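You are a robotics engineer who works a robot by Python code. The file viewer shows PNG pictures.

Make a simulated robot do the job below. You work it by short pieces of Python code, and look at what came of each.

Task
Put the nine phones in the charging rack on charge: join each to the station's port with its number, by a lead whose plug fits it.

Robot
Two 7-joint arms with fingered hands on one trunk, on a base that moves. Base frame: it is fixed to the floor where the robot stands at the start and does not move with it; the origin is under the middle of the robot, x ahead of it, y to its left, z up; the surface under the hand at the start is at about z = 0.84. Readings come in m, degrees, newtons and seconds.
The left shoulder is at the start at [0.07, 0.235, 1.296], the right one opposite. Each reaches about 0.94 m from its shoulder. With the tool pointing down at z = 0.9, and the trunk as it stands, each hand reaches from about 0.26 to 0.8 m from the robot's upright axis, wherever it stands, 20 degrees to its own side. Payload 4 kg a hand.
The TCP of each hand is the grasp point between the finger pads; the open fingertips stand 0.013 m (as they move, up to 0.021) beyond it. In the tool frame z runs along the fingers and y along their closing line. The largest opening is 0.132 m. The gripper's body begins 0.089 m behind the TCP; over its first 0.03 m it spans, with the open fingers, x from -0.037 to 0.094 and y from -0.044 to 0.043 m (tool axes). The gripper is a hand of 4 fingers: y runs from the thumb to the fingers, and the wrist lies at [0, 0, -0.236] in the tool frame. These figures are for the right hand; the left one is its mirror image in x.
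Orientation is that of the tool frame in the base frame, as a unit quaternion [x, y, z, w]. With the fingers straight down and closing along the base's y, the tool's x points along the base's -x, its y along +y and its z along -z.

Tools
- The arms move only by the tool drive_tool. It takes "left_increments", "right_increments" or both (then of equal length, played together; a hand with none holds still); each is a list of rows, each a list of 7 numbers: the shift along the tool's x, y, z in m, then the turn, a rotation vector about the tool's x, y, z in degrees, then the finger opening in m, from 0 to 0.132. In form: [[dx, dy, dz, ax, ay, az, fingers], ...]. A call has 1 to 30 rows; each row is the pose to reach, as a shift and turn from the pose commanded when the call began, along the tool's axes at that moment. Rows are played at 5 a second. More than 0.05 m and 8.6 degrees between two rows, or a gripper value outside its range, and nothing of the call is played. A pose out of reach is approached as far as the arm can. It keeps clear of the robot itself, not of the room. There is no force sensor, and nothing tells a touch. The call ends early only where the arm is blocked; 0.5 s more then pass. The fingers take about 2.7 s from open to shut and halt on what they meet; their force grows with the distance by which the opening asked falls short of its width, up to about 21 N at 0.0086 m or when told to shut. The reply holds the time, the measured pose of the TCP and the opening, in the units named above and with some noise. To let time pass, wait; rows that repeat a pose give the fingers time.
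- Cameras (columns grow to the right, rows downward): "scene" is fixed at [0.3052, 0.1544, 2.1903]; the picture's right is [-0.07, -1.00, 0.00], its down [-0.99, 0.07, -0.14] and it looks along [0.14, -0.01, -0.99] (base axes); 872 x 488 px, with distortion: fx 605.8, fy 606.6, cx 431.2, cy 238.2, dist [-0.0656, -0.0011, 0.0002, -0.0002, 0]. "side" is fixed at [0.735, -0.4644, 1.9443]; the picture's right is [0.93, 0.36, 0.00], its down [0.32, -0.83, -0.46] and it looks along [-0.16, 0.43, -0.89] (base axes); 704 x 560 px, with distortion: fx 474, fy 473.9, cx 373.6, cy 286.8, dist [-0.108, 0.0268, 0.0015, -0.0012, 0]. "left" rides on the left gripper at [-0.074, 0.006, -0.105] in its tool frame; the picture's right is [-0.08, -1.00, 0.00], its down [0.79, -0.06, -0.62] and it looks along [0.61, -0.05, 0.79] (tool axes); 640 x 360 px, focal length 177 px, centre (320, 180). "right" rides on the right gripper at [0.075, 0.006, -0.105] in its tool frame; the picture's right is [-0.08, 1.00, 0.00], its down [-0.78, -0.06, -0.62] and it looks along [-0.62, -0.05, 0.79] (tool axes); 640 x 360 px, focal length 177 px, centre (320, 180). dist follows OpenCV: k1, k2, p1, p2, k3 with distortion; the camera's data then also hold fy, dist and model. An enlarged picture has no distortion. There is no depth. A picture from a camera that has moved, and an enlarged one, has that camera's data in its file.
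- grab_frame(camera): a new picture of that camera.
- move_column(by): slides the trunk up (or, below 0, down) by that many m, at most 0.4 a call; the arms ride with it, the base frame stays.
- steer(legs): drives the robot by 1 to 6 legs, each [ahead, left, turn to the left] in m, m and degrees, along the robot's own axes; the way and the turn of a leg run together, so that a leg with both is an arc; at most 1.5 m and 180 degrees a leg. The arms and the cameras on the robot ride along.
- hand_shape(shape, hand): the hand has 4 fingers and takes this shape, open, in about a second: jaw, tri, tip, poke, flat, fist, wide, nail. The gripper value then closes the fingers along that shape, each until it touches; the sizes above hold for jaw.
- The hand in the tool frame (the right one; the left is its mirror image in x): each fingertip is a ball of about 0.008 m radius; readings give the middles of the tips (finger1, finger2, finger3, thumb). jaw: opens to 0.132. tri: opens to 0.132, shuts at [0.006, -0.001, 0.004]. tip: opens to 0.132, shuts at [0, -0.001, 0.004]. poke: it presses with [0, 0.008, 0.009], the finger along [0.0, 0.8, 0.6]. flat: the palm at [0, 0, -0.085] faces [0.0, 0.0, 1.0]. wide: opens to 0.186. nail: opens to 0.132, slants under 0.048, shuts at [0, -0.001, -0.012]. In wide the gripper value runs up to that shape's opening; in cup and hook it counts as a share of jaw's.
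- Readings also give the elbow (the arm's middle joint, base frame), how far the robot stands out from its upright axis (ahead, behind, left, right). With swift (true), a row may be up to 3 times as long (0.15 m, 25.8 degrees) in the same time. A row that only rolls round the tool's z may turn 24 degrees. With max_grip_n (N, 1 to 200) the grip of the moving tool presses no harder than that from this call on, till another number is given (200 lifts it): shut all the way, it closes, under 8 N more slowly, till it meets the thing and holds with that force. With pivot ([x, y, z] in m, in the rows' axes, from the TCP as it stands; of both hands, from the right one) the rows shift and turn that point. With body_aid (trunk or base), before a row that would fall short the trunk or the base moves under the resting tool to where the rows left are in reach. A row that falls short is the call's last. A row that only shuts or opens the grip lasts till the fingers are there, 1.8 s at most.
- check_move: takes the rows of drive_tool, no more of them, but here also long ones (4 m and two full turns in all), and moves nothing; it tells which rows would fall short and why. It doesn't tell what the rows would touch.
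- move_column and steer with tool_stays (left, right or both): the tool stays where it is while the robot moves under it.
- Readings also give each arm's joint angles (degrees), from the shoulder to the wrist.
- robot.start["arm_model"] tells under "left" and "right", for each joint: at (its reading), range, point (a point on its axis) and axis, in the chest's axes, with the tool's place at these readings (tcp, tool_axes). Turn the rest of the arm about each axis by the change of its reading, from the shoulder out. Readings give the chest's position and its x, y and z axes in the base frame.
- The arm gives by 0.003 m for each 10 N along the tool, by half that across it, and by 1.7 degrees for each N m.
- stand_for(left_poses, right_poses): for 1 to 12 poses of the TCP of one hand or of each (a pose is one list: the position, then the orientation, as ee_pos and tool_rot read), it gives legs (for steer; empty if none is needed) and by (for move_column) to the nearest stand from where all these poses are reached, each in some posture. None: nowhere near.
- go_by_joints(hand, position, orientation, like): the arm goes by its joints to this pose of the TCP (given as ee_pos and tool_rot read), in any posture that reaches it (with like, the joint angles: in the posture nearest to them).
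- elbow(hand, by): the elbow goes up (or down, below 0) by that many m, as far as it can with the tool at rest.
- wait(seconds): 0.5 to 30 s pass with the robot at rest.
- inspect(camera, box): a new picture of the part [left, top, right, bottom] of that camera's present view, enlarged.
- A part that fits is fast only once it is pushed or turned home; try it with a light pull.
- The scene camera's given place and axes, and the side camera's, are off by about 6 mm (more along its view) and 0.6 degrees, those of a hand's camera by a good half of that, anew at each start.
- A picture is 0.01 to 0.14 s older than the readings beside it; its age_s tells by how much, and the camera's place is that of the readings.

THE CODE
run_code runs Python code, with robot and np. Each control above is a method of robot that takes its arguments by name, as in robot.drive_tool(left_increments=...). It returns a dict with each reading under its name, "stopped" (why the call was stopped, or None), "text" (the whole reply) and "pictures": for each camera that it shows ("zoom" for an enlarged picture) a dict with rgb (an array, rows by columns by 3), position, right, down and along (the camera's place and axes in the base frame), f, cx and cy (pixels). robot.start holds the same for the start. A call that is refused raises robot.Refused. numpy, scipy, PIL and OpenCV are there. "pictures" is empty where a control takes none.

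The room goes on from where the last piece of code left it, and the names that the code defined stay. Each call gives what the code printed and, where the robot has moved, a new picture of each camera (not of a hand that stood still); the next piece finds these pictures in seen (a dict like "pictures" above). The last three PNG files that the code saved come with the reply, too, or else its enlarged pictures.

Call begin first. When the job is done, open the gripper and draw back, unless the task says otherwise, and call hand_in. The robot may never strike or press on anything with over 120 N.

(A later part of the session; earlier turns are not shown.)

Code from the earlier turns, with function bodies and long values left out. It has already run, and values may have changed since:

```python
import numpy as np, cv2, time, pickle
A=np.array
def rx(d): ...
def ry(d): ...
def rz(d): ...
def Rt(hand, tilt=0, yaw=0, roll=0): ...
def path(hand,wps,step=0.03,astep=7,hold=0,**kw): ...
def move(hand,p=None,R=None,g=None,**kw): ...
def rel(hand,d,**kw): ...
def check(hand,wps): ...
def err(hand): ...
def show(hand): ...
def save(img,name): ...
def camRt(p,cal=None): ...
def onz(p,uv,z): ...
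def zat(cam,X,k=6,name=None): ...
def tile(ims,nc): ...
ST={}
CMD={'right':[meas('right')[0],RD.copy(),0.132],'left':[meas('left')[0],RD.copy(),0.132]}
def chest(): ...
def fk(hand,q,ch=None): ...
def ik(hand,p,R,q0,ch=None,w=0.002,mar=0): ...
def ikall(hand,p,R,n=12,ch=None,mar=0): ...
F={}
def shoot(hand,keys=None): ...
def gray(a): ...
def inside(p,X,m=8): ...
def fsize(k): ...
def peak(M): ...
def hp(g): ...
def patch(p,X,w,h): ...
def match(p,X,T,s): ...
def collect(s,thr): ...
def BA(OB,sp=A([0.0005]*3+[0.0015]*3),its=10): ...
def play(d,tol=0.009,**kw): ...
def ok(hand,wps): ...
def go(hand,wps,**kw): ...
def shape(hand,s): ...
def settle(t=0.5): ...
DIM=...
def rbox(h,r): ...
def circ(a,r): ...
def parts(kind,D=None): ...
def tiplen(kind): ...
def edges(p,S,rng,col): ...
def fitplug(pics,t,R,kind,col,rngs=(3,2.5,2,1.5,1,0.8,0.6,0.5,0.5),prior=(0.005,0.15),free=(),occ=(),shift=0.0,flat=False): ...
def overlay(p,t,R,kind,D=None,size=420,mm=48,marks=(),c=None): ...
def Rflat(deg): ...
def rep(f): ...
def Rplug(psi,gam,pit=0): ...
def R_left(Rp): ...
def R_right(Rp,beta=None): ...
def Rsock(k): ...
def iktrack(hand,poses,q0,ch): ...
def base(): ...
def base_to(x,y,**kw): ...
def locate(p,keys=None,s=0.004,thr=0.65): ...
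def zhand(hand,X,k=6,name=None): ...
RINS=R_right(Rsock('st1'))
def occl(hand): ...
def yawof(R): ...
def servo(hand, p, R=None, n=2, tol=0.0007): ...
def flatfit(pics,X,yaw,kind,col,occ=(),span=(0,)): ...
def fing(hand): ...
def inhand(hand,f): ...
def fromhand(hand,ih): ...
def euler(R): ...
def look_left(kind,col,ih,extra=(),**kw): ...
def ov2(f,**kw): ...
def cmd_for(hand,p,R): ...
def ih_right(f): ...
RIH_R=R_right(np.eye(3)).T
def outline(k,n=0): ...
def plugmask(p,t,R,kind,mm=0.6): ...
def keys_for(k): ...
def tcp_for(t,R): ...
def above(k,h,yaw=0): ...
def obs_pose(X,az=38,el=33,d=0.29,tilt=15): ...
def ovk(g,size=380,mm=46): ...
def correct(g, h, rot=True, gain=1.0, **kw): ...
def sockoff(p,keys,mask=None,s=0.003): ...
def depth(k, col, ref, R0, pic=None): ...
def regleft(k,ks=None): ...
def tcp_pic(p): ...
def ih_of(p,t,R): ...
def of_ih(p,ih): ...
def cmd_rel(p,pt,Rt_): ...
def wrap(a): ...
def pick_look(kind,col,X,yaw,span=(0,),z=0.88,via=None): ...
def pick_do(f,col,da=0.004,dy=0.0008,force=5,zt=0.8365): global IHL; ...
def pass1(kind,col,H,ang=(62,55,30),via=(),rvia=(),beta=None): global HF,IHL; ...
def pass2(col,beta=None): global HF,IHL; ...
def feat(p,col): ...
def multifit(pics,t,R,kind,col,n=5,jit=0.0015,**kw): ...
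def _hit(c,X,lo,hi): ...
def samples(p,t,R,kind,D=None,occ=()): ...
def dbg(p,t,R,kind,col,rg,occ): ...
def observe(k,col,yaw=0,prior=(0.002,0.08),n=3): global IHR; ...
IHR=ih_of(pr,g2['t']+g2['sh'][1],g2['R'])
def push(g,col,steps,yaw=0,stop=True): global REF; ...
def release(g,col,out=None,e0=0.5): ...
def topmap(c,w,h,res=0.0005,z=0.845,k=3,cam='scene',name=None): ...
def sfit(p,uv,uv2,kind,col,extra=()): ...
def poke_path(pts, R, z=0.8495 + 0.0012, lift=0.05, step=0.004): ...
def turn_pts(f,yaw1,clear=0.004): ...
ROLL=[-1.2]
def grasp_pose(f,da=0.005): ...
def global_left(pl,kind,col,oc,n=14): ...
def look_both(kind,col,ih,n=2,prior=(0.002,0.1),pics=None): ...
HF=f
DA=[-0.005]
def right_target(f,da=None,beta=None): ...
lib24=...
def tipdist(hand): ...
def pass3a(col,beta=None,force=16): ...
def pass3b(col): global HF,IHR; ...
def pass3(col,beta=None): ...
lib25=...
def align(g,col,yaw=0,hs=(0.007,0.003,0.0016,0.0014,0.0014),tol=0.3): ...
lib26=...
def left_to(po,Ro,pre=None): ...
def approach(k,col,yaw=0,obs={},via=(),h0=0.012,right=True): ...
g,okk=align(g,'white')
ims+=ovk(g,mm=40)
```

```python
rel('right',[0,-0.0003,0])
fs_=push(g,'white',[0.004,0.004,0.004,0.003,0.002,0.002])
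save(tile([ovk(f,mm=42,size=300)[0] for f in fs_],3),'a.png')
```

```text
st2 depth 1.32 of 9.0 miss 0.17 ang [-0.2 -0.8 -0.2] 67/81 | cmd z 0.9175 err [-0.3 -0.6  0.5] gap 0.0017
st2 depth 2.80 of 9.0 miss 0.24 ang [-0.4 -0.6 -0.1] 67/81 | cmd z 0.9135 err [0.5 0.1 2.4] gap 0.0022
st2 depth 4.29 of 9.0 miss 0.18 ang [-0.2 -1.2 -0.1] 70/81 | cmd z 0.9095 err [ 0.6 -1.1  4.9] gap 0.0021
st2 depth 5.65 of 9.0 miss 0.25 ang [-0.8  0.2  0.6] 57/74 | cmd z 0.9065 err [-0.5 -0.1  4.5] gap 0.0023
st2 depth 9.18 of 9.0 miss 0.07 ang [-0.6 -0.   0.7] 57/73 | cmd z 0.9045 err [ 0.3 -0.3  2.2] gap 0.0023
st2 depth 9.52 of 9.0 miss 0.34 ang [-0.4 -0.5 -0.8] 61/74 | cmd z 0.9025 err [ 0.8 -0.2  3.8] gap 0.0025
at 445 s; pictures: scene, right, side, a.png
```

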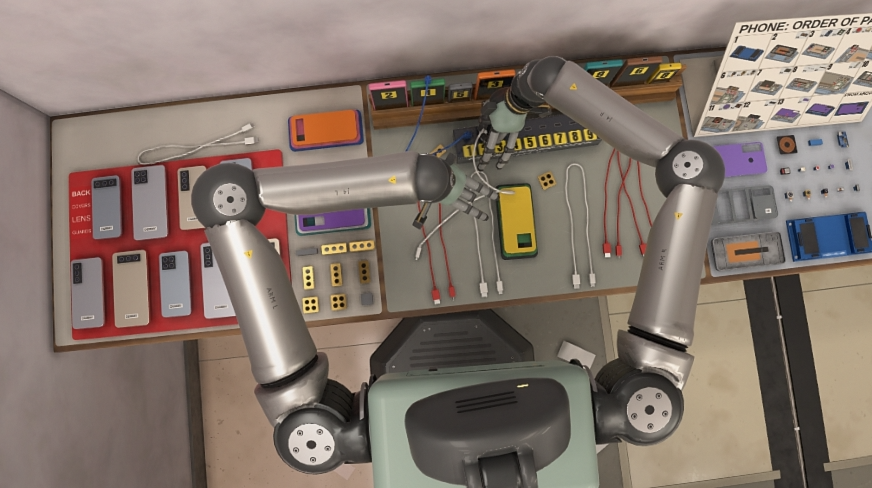

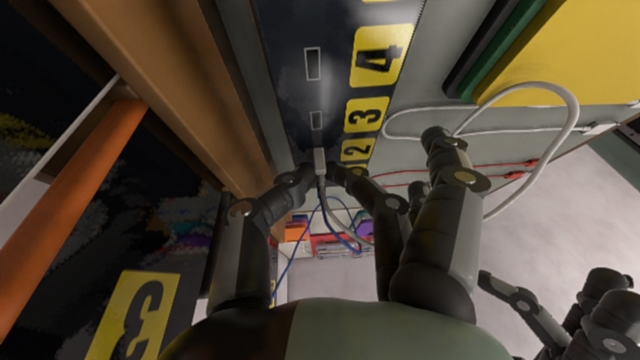

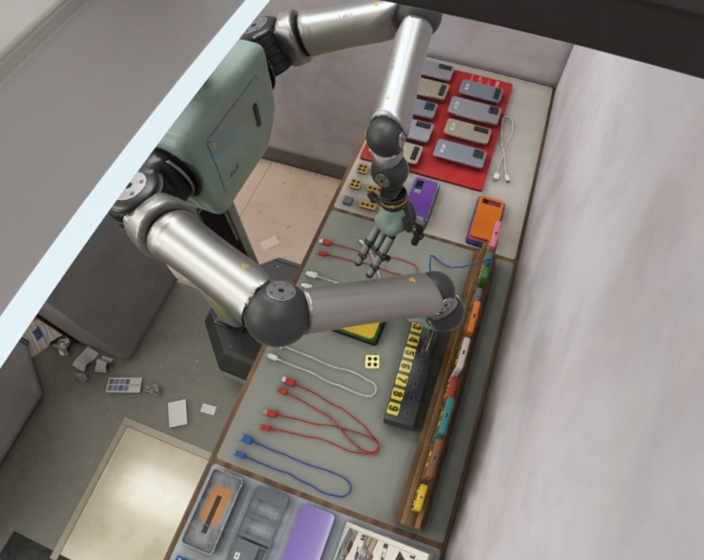

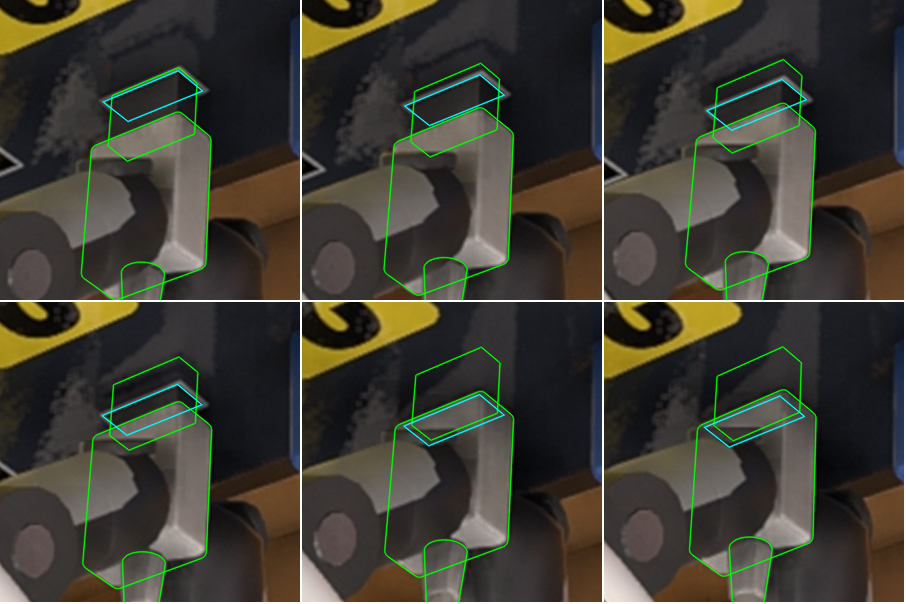

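```python
fs_=push(g,'white',[0.002]); fs_=release(g,'white',e0=-0.5)
go('left',[(CMD['left'][0]+[-0.03,0.14,0.08],None)])
ps=zat('scene',[0.47,0.16,0.85],6); pd=zat('side',[0.47,0.16,0.85],6)
save(tile([ovk(fs_[1],mm=42,size=300)[0],ps['rgb'][:,186:686],pd['rgb'][40:527,100:600]],3),'a.png')
```

```text
st2 depth 9.51 of 9.0 miss 0.58 ang [ 0.2  0.1 -0.5] 60/76 | cmd z 0.9005 err [0.6 0.4 7.6] gap 0.0025
st2 depth 9.45 of 9.0 miss 0.14 ang [-0.4  0.5  0.3] 65/80 | cmd z 0.9089 err [ 0.1 -0.   0.2] gap 0.0021
st2 depth 9.78 of 9.0 miss 0.11 ang [-0.7  0.7  0.7] 64/80 | cmd z 0.9101 err [ 0.1 -0.1 -0.7] gap 0.0022
st2 depth 9.55 of 9.0 miss 0.48 ang [ 0.4 -0.4 -0.3] 93/103 | cmd z 1.1200 err [-0.7 -0.7  0.1] gap 0.0285
at 458 s; pictures: scene, right, left, side, a.png
```

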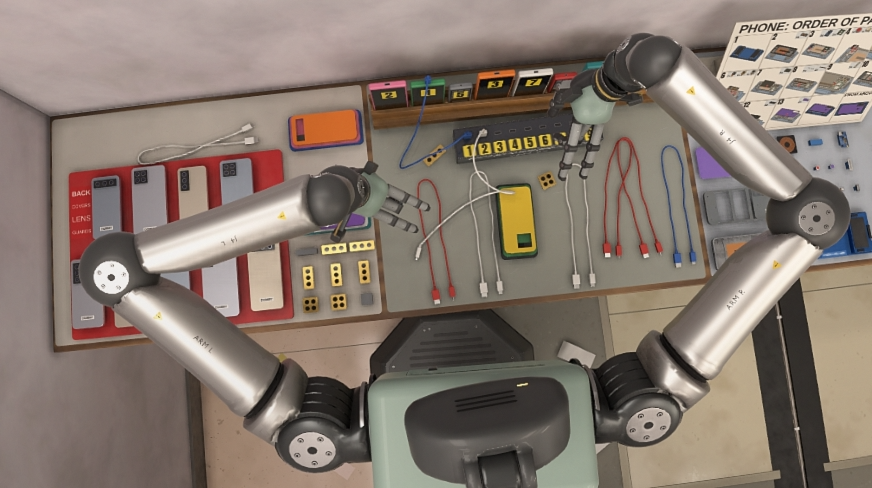

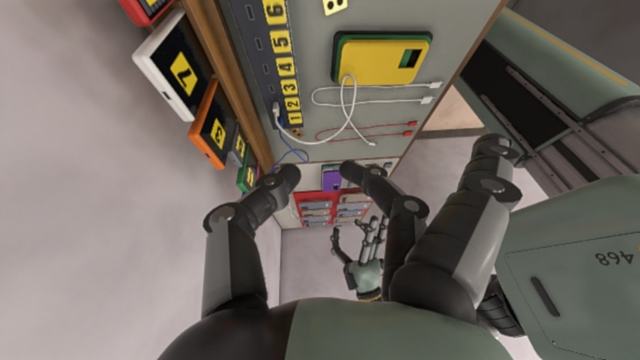

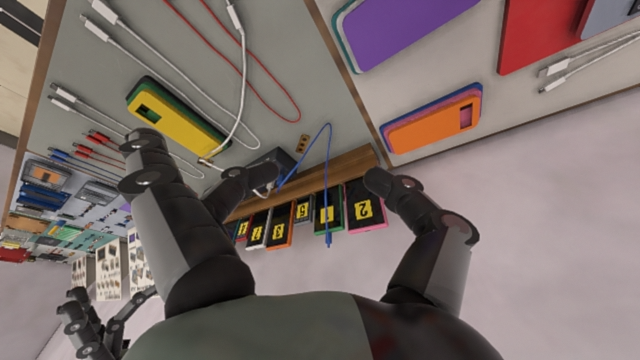

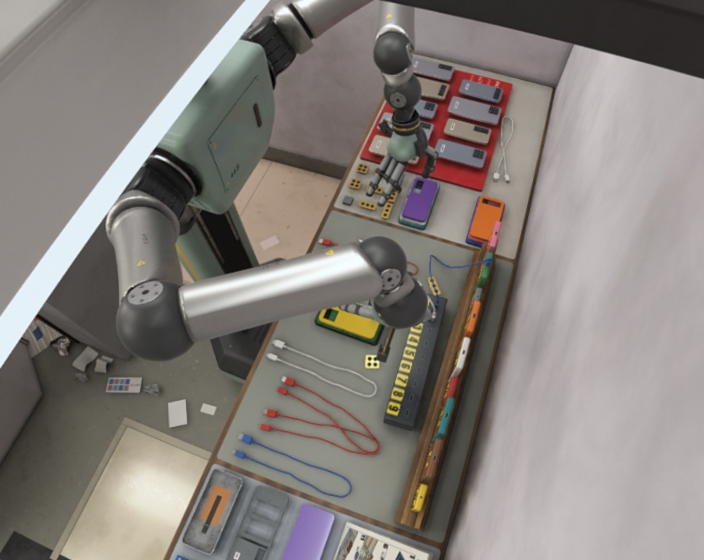

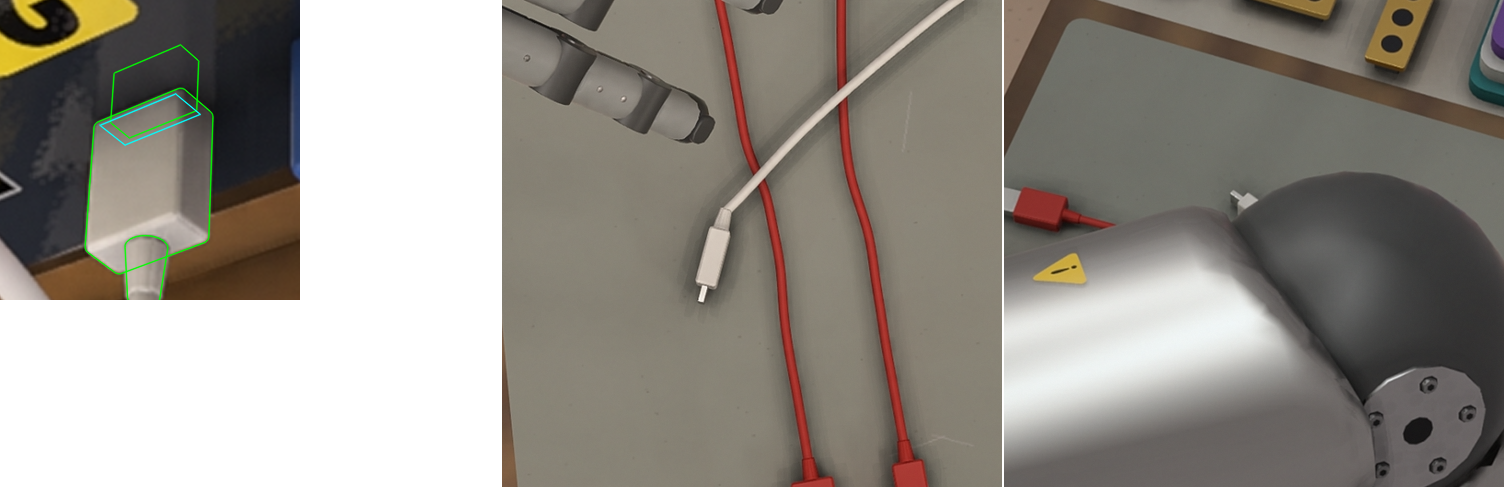

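```python
lib27=r'''
def tip_over(X,yaw,side=1,via=()):
    # side +1: the finger pushes it toward the thumb; -1: the thumb pushes it toward the finger
    Rg=Rt('left',0,wrap(yaw-180))@rx(-2); c=A([X[0],X[1],0.8455]); y=Rg[:,1]*[1,1,0]
    g=0.044; reach=g/2
    p0=c-side*y*(reach-0.00375-0.005); p1=p0-side*y*0.017
    go('left',list(via)+[(p0+[0,0,0.09],Rg,g),(p0+[0,0,0.025],Rg)],hold=2); e=np.clip(A(err('left')[0])/1000,-0.002,0.002)*0.7
    path('left',[(p0-e,Rg)],step=0.008); path('left',[(p1-e,Rg)],step=0.003)
    path('left',[(p1+side*y*0.006+[0,0,0.004],Rg),(c-side*y*0.01+[0,0,0.04],Rg)],step=0.01)
    return zhand('left',c-side*y*0.01,4)
'''
open('lib27.py','w').write(lib27); exec(lib27)
X=onz(ps,(398,257),0.851); X2=onz(ps,(386,295),0.850); yaw=np.degrees(np.arctan2(*(X2-X)[[1,0]])); print(X,yaw)
p=tip_over(X,yaw,1,via=[([0.48,0.22,1.02],Rt('left',0,-20))]); save(p['rgb'],'a.png')
```

```text
[0.4656 0.1744 0.851 ] 158.33396494352988
at 465 s; pictures: scene, left, side, a.png
```

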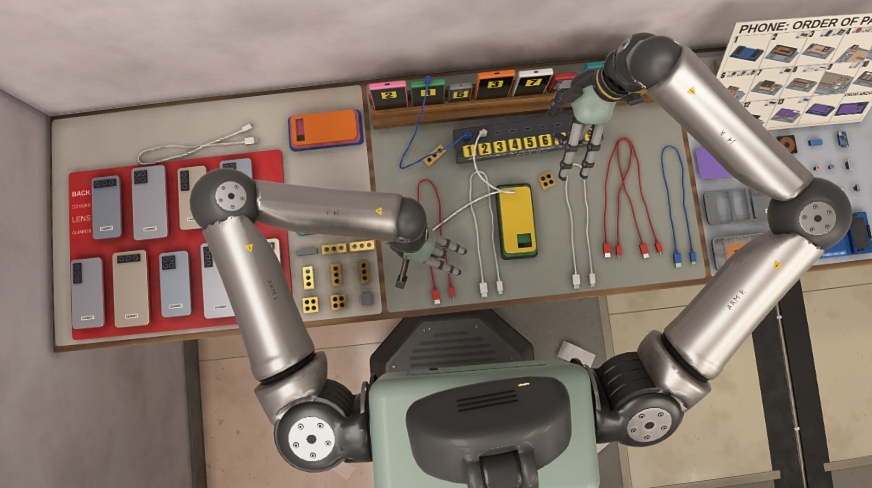

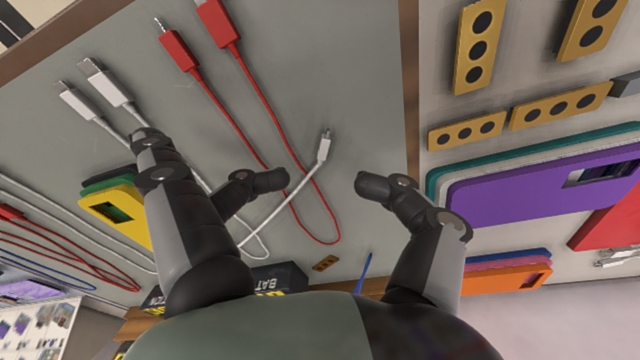

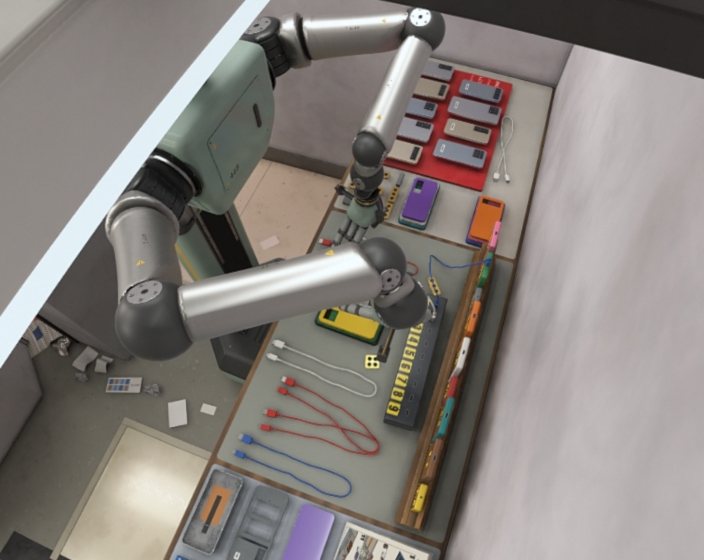

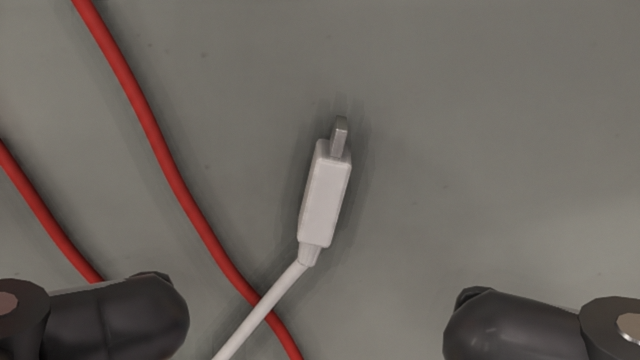

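```python
lib28=r'''
def edgefit(p,uv,uv2,kind,col):
    h=DIM[kind]['W']/2000; X=onz(p,uv,0.841+2*h); X2=onz(p,uv2,0.841+h+DIM[kind]['Ws']/2000); yaw=np.degrees(np.arctan2(*(X2-X)[[1,0]]))
    f=multifit([p],[X[0],X[1],0.841+h],rz(yaw)@rx(90),kind,col,n=3,prior=(0.0015,0.06)); f['pics']=[p]; f['sh']=np.zeros((1,3))
    c=camRt(p)[1]; f['t0']=c+(f['t']-c)*(0.841+h-c[2])/(f['t'][2]-c[2]); print(f['t'],f['t0'],yawof(f['R']),rep(f)); return f
def roll_over(f,side=1):
    yaw=yawof(f['R']); Rg=Rt('left',0,wrap(yaw-180)); y=-Rg[:,1]*side; top_=0.841+DIM[f['kind']]['W']/1000
    c=f['t0']+y*0.0022-Rg[:,1]*0.0005; c[2]=top_+0.0117
    pc,_=cmd_rel(f['pics'][0],c,Rg); rel('left',[0,0,0.03]); shape('left','poke')
    go('left',[(np.r_[pc[:2],c[2]+0.02],Rg),(np.r_[pc[:2],c[2]+0.004],Rg)],step=0.012,hold=2); e=err('left')[0][2]/1000*0.6
    P=np.r_[pc[:2],c[2]-0.0009-e]; path('left',[(P,Rg)],step=0.002); print(fing('left'))
    path('left',[(P+y*0.012-[0,0,0.0005],Rg)],step=0.002); path('left',[(P+y*0.012+[0,0,0.04],Rg)],step=0.01)
    shape('left','nail'); move('left',np.r_[P[:2]+y[:2]*0.008,0.885],g=0.022,hold=3)
    return zhand('left',f['t0']+y*0.008,4)
'''
open('lib28.py','w').write(lib28); exec(lib28)
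f=edgefit(p,(326,202),(340,138),'C','white'); o=ov2(f,size=360)[0]
p=roll_over(f,1); save(tile([o,p['rgb']],2),'a.png')
```

```text
[0.4714 0.1834 0.8498] [0.4728 0.183  0.847 ] 150.45347063406004 good 81/90 rms 0.07 sd [0.41 0.12 0.96 0.49 0.26 1.55]
pos [0.4735, 0.1863, 0.8666] f2 [-0.0004, 0.0113, -0.0333] th [-0.0014, 0.0014, 0.0025] gap 0.0001
at 476 s; pictures: scene, left, side, a.png
```

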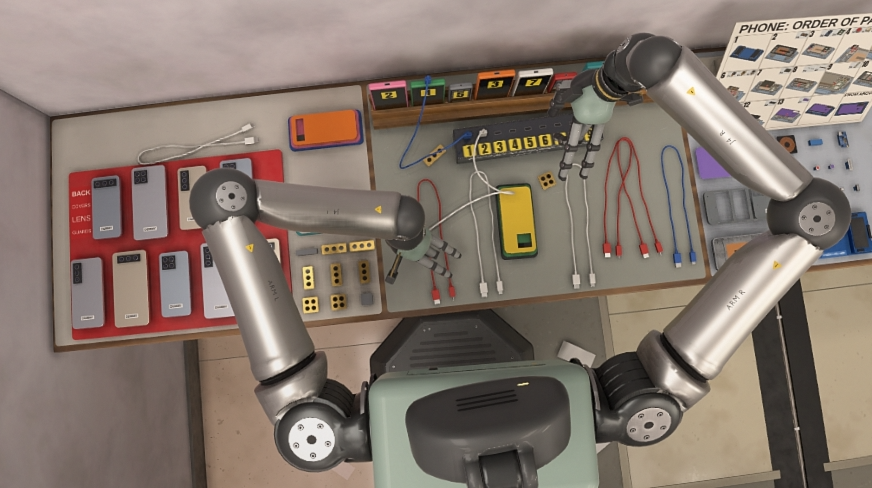

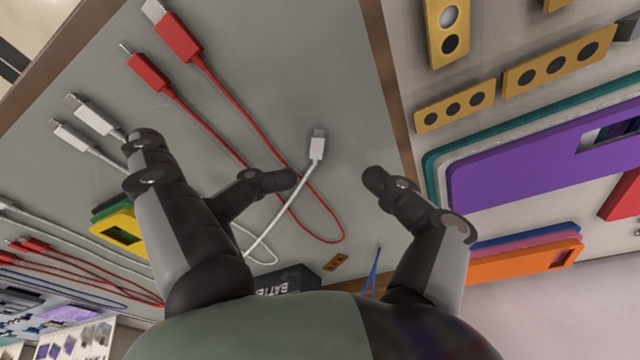

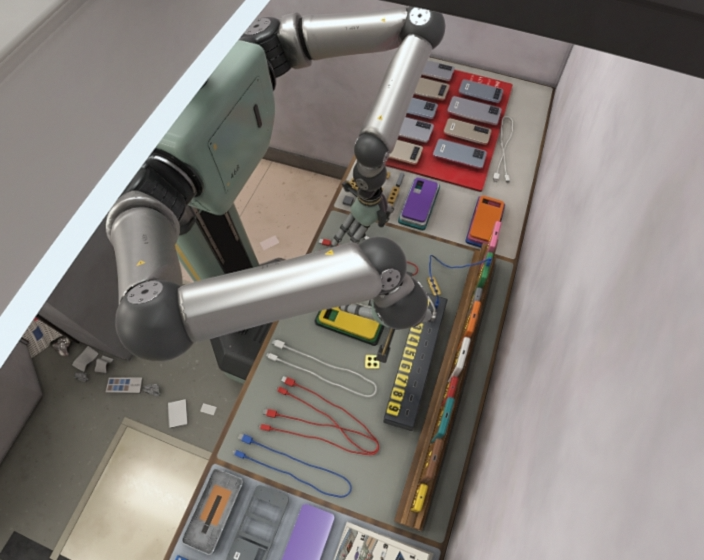

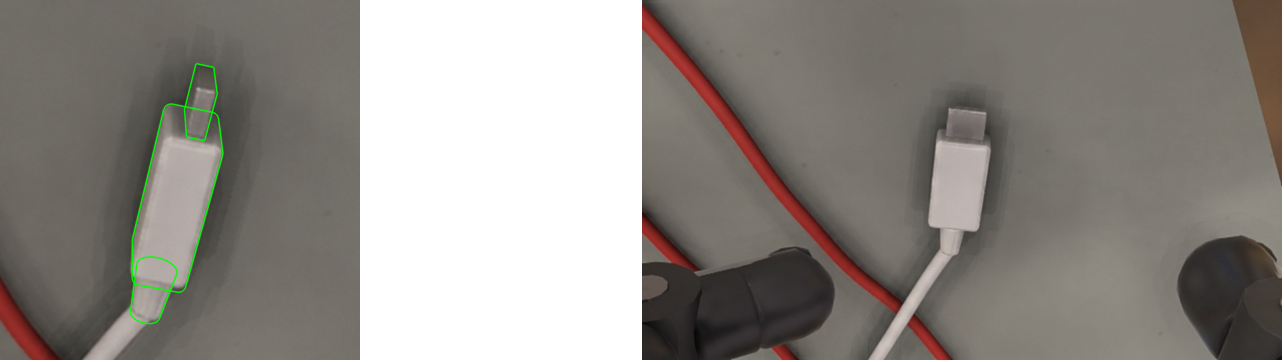

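```python
def grip(hand,g):
    for i in range(3):
        move(hand,g=g,hold=1)
        if abs(ST['r'][hand+'_finger_gap']-g)<0.004: break
grip('left',0.022)
f=sfit(p,(318,185),(325,120),'C','white'); ROLL[0]=-2.3
f=pick_look('C','white',f['t'][:2],yawof(f['R']))
ims=pick_do(f,'white',zt=0.836); save(tile(ims,2),'a.png')
```

```text
C [0.4784 0.1894 0.8449] 147.7 good 87/96 rms 0.07 sd [0.13 0.07 0.25 0.17 0.17 0.17]
plug [0.4781 0.1885 0.8456] 147.6 good 86/96 rms 0.07 sd [0.11 0.06 0.28 0.17 0.17 0.17]
fine [ 0.196  -0.4185] good 94/94 rms 0.06 sd [0.12 0.07 0.22 0.17 0.16 0.17] zerr 0.9
pos [0.4727, 0.1919, 0.8376] f2 [0.0003, 0.0182, -0.0113] th [-0.0002, -0.0217, -0.0131] gap 0.0225
pos [0.4719, 0.1894, 0.8513] f2 [0.0002, 0.0104, -0.0103] th [-0.0003, -0.0162, -0.0132] gap 0.0077
in hand [ 4.2607 -2.1422 -7.93  ] [ 1.3  0.1 -0.5] good 63/69 rms 0.06 sd [0.47 0.25 0.67 1.05 0.87 0.24]
at 485 s; pictures: scene, left, side, a.png
```

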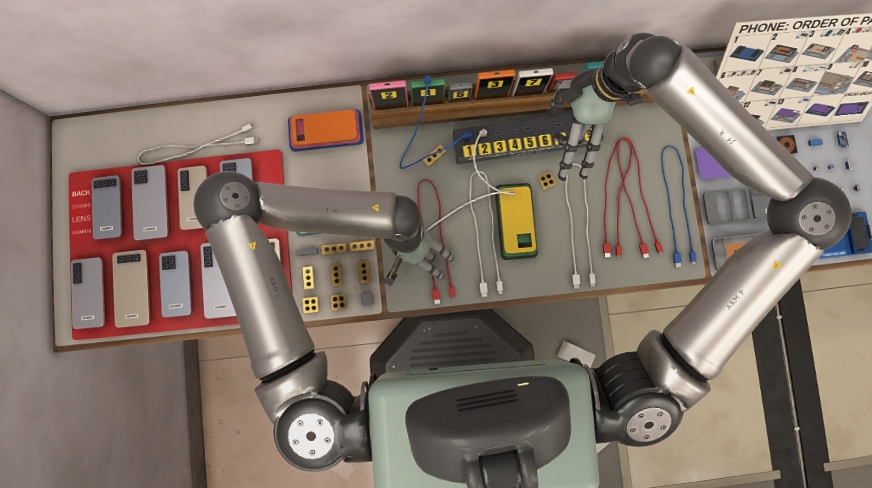

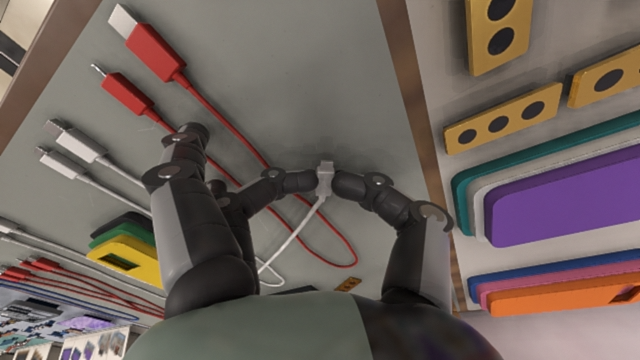

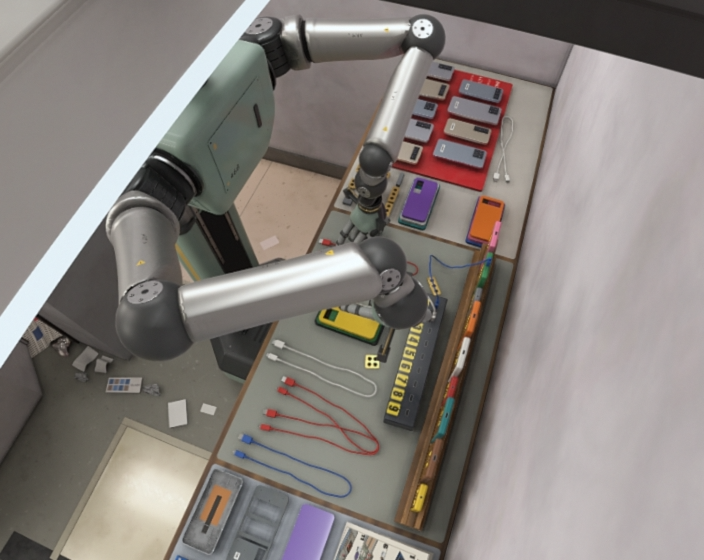

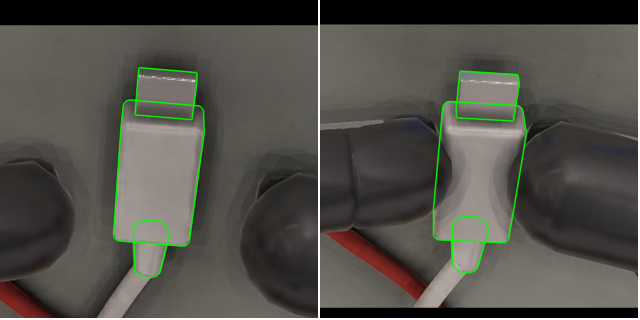

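```python
ims=pass1('C','white',[0.62,0.18,1.14],via=[([0.49,0.18,0.95],CMD['left'][1]),([0.56,0.18,1.06],Rt('left',0,-70))],rvia=[([0.62,-0.04,1.17],RINS)])
if HF['good']>0.7*HF['n']: ims+=pass2('white')
save(tile(ims,2),'a.png')
```

```text
pos [0.6214, 0.1803, 1.1411] f2 [0.0002, 0.0104, -0.0103] th [-0.0003, -0.0162, -0.0132] gap 0.0076
good 82/137 rms 0.09 sd [0.57 0.66 0.69 0.49 0.28 0.51] [ 4.4885 -2.5223 -6.961 ] [ 7.9 -1.5 -2.8] [-0.029  -1.7129 -0.7236]
at 492 s; pictures: scene, right, left, side, a.png
```

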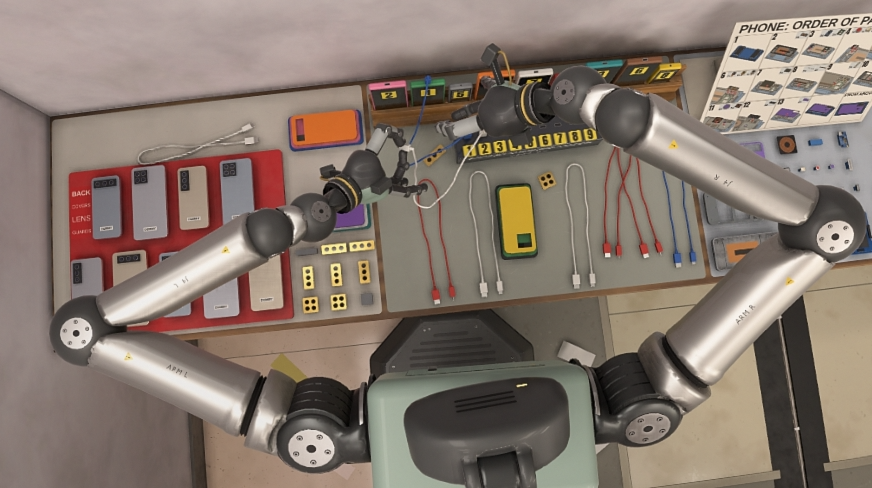

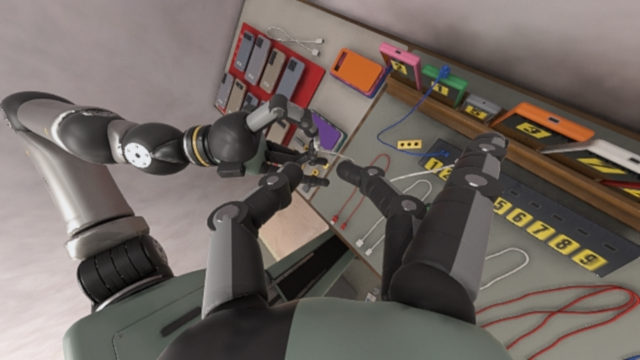

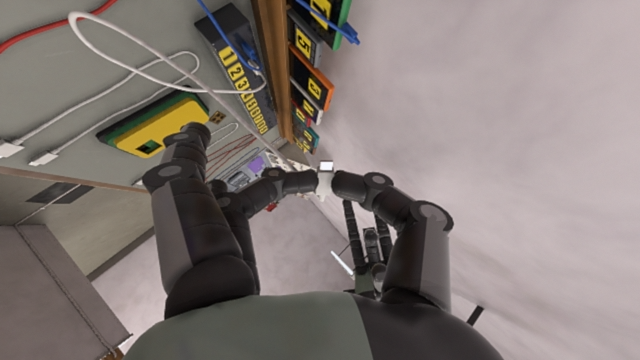

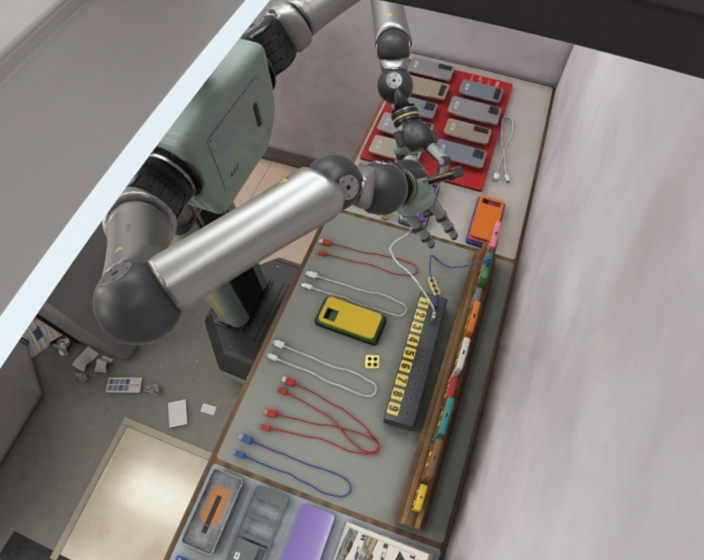

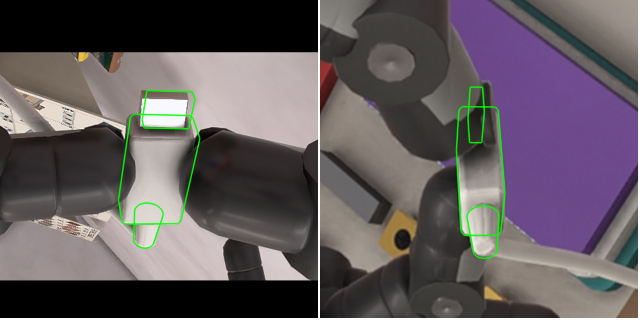

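```python
import re,glob
files=sorted(glob.glob('lib*.py'),key=lambda s:int(re.sub(r'\D','',s) or 1))
defs={}
for f_ in files:
    src=open(f_).read()
    import ast
    t_=ast.parse(src)
    for n in t_.body:
        if isinstance(n,ast.FunctionDef):
            defs[n.name]=(f_,ast.get_source_segment(src,n))
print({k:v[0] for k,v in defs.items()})
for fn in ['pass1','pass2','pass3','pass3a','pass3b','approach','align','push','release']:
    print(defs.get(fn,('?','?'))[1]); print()
```

```text
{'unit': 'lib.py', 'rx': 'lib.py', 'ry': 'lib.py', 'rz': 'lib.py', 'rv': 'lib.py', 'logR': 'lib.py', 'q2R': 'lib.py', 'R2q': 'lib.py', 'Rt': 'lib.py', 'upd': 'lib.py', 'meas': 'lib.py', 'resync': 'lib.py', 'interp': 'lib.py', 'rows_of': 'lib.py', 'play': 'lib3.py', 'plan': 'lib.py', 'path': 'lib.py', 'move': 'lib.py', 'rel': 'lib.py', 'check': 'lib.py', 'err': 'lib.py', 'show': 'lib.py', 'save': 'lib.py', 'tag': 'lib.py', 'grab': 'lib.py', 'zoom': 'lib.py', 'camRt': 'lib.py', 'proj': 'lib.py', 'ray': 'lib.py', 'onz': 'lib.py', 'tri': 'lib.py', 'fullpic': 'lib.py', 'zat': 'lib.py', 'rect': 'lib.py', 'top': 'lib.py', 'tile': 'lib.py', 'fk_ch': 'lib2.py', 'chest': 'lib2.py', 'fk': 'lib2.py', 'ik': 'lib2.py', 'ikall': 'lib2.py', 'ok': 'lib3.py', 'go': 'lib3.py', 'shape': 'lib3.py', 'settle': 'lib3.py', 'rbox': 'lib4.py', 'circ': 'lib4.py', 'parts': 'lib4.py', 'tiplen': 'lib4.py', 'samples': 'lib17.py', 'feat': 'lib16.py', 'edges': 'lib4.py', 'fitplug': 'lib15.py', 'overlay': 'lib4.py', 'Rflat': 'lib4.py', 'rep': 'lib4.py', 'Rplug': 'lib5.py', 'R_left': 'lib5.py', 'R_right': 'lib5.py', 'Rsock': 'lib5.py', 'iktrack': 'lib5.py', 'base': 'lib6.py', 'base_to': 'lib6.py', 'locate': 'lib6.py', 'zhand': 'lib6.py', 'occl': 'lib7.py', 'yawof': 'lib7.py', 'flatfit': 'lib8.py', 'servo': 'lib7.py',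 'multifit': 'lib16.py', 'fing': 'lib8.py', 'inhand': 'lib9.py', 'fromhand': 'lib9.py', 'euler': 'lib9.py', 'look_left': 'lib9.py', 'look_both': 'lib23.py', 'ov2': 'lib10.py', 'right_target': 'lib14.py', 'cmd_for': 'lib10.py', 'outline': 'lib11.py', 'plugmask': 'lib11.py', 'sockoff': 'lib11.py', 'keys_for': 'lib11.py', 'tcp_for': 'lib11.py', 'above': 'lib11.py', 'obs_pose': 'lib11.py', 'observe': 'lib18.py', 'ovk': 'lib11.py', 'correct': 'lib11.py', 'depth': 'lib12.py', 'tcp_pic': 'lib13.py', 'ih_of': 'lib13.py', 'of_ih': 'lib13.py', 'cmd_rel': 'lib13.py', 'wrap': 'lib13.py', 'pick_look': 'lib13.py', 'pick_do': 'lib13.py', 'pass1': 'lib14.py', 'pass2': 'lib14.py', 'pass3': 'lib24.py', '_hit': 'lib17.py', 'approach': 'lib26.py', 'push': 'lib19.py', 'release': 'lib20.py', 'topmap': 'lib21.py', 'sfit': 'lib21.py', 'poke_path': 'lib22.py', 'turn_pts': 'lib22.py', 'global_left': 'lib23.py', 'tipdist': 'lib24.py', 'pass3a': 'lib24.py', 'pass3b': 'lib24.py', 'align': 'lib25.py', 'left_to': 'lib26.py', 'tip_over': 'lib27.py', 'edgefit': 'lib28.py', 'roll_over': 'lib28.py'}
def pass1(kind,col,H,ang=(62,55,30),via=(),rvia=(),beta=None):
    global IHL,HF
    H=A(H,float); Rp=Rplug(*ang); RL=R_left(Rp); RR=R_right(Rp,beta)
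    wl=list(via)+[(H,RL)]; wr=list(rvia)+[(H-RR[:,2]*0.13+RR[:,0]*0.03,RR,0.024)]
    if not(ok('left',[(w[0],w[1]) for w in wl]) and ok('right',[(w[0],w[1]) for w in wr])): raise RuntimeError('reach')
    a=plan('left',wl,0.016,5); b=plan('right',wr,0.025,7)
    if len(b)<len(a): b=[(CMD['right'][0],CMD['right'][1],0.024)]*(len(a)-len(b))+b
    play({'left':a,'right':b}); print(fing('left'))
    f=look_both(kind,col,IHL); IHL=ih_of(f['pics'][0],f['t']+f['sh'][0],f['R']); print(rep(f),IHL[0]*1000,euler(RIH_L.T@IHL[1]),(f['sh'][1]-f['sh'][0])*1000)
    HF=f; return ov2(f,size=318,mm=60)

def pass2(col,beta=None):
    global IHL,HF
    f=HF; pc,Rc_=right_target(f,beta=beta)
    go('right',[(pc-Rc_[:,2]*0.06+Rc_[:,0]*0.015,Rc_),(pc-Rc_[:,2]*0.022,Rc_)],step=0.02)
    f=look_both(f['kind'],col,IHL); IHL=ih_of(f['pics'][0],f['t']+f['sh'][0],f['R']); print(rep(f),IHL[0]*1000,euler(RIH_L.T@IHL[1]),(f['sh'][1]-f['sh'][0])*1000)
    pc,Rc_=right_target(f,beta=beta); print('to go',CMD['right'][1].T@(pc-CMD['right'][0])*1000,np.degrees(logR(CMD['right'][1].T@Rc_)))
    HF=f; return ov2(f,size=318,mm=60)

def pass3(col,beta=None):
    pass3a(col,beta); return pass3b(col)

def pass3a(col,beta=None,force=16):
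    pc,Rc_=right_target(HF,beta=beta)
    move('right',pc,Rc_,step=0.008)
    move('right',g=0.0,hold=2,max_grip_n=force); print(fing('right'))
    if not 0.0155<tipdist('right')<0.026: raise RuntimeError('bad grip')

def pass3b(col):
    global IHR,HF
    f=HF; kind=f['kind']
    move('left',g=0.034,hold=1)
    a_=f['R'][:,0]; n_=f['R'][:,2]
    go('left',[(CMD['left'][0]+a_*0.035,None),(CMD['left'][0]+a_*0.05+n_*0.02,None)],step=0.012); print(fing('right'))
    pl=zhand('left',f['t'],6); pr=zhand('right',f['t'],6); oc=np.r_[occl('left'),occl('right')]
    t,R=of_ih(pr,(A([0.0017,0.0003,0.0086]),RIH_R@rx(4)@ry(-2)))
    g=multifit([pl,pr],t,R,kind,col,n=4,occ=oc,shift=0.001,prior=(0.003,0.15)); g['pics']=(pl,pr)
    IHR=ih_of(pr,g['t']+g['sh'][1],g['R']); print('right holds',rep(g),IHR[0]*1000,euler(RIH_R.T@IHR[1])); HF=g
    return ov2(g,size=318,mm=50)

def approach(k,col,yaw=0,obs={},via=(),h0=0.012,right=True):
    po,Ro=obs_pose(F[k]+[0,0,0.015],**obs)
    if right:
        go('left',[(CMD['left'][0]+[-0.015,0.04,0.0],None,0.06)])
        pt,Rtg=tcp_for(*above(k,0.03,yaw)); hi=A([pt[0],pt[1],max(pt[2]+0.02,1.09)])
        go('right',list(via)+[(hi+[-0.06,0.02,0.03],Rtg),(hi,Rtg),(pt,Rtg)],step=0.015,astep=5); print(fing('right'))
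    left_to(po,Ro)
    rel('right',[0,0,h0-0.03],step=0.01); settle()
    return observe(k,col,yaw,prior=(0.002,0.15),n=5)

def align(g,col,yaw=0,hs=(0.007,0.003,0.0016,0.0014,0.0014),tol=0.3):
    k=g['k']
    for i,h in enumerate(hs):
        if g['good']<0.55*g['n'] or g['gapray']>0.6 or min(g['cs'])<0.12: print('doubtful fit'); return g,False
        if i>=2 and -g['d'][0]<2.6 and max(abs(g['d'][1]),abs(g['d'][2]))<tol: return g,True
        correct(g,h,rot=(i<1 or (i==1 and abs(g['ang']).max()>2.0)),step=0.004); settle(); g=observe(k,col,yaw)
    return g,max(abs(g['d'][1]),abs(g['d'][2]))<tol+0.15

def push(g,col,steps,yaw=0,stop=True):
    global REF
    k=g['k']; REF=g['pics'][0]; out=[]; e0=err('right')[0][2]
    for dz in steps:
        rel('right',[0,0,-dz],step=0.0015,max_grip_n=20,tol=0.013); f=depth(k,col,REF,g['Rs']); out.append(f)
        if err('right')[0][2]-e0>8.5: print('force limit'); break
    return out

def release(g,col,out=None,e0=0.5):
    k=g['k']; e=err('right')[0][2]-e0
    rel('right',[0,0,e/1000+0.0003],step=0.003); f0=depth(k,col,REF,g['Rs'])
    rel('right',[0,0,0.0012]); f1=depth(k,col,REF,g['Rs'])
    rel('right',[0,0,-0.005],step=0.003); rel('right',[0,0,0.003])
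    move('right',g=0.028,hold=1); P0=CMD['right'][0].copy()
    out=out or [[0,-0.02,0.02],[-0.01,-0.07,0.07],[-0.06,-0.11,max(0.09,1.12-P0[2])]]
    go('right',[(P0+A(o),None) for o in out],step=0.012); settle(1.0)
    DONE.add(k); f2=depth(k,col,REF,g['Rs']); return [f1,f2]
at 492 s; pictures: none, as the robot has not moved
```

```python
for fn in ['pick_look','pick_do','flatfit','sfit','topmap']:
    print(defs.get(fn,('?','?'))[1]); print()
ims=pass2('white'); save(tile(ims,2),'a.png'); print(fing('left'))
```

```text
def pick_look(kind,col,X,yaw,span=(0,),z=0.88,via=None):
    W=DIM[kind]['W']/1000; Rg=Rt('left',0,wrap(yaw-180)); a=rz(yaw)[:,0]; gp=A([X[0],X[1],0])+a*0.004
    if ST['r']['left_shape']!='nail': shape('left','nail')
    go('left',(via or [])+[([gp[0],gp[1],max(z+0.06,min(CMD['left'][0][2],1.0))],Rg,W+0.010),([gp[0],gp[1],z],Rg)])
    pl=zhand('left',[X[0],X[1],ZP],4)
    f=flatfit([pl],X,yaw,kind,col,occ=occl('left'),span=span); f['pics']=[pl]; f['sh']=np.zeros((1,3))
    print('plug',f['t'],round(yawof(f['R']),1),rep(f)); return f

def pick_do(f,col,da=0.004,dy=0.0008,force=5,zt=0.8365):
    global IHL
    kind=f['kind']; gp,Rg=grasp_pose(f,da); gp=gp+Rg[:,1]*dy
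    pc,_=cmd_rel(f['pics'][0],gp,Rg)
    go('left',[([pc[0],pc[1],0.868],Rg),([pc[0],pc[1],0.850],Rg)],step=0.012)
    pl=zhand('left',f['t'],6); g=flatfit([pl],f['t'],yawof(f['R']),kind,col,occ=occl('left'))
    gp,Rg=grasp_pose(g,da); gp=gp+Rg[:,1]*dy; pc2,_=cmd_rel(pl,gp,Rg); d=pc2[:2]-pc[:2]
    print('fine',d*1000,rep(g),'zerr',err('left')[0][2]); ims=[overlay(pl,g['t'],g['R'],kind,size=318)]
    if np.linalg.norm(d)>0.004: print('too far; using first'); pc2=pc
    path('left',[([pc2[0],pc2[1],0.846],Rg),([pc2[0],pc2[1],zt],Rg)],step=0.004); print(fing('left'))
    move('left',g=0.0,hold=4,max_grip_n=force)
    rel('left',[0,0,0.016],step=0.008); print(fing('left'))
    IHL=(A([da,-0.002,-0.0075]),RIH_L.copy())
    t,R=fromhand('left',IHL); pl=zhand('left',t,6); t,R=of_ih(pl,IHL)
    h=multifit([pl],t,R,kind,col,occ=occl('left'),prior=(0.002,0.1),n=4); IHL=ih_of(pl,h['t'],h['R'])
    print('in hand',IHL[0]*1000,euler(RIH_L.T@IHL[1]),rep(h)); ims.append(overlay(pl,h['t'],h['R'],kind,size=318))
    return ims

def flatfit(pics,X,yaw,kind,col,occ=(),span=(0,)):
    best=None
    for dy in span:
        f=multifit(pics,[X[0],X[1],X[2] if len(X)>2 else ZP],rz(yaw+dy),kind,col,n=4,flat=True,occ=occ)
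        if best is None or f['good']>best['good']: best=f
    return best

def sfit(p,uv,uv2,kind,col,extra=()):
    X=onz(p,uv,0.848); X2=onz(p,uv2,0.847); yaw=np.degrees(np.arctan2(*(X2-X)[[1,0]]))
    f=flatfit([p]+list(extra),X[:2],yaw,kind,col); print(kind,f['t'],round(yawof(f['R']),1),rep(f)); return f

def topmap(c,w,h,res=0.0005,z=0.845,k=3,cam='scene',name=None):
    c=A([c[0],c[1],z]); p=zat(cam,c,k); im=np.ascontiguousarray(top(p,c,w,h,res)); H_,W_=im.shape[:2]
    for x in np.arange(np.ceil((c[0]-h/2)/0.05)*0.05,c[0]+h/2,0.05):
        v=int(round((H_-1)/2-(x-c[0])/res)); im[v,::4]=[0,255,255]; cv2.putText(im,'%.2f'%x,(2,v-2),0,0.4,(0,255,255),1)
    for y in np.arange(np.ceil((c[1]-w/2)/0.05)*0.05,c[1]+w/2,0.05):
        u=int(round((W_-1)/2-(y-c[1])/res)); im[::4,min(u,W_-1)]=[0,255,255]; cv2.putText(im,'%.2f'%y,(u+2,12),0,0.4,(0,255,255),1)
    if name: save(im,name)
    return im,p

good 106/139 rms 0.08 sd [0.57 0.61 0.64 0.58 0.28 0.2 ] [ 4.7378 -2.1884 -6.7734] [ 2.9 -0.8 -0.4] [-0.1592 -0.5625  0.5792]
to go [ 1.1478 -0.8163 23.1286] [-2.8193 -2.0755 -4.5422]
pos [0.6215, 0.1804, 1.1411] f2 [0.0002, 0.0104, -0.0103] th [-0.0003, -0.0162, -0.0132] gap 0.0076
at 493 s; pictures: scene, right, side, a.png
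```

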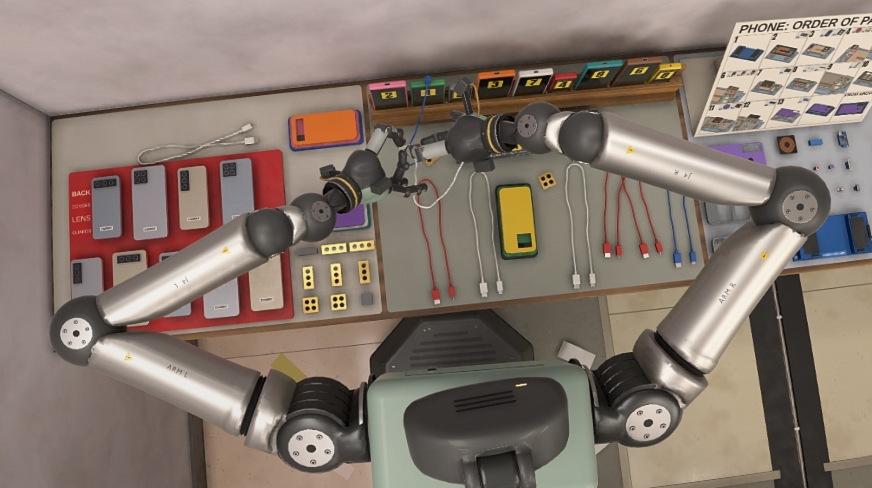

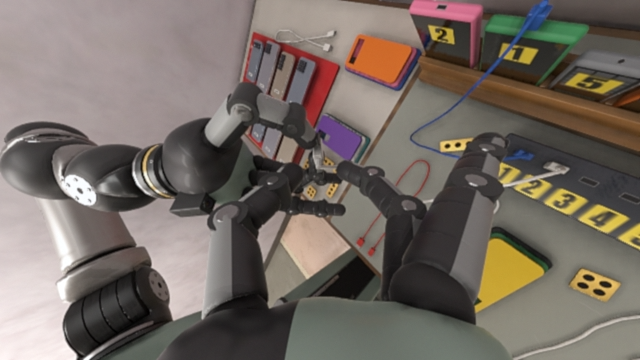

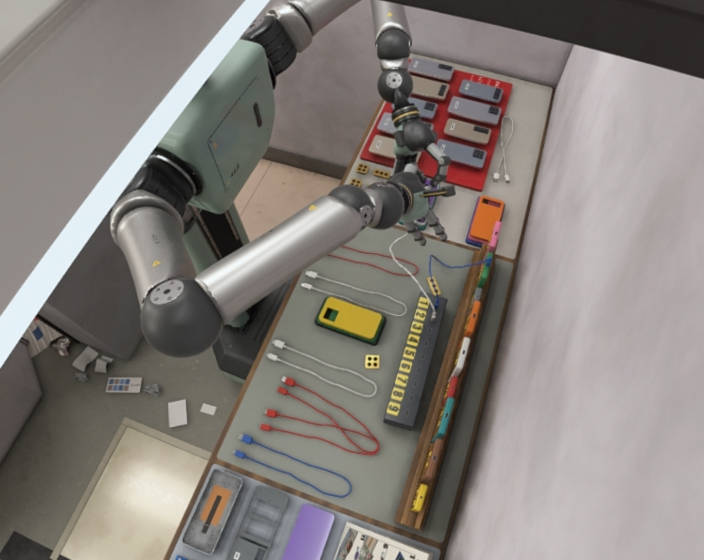

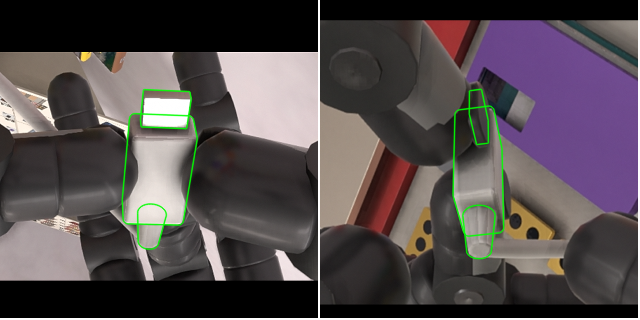

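```python
ims=pass3('white'); save(tile(ims,2),'a.png')
```

```text
pos [0.6149, 0.1725, 1.1537] f2 [0.0008, 0.0083, 0.0052] th [0.0003, -0.0117, 0.0035] gap 0.0031
pos [0.6154, 0.1725, 1.1539] f2 [0.0008, 0.0083, 0.0052] th [0.0003, -0.0117, 0.0035] gap 0.0034
right holds good 101/136 rms 0.07 sd [0.71 0.88 0.83 0.66 0.28 0.28] [ 2.2306 -0.681   7.1801] [ 3.3 -3.8  0.2]
at 501 s; pictures: scene, right, left, side, a.png
```

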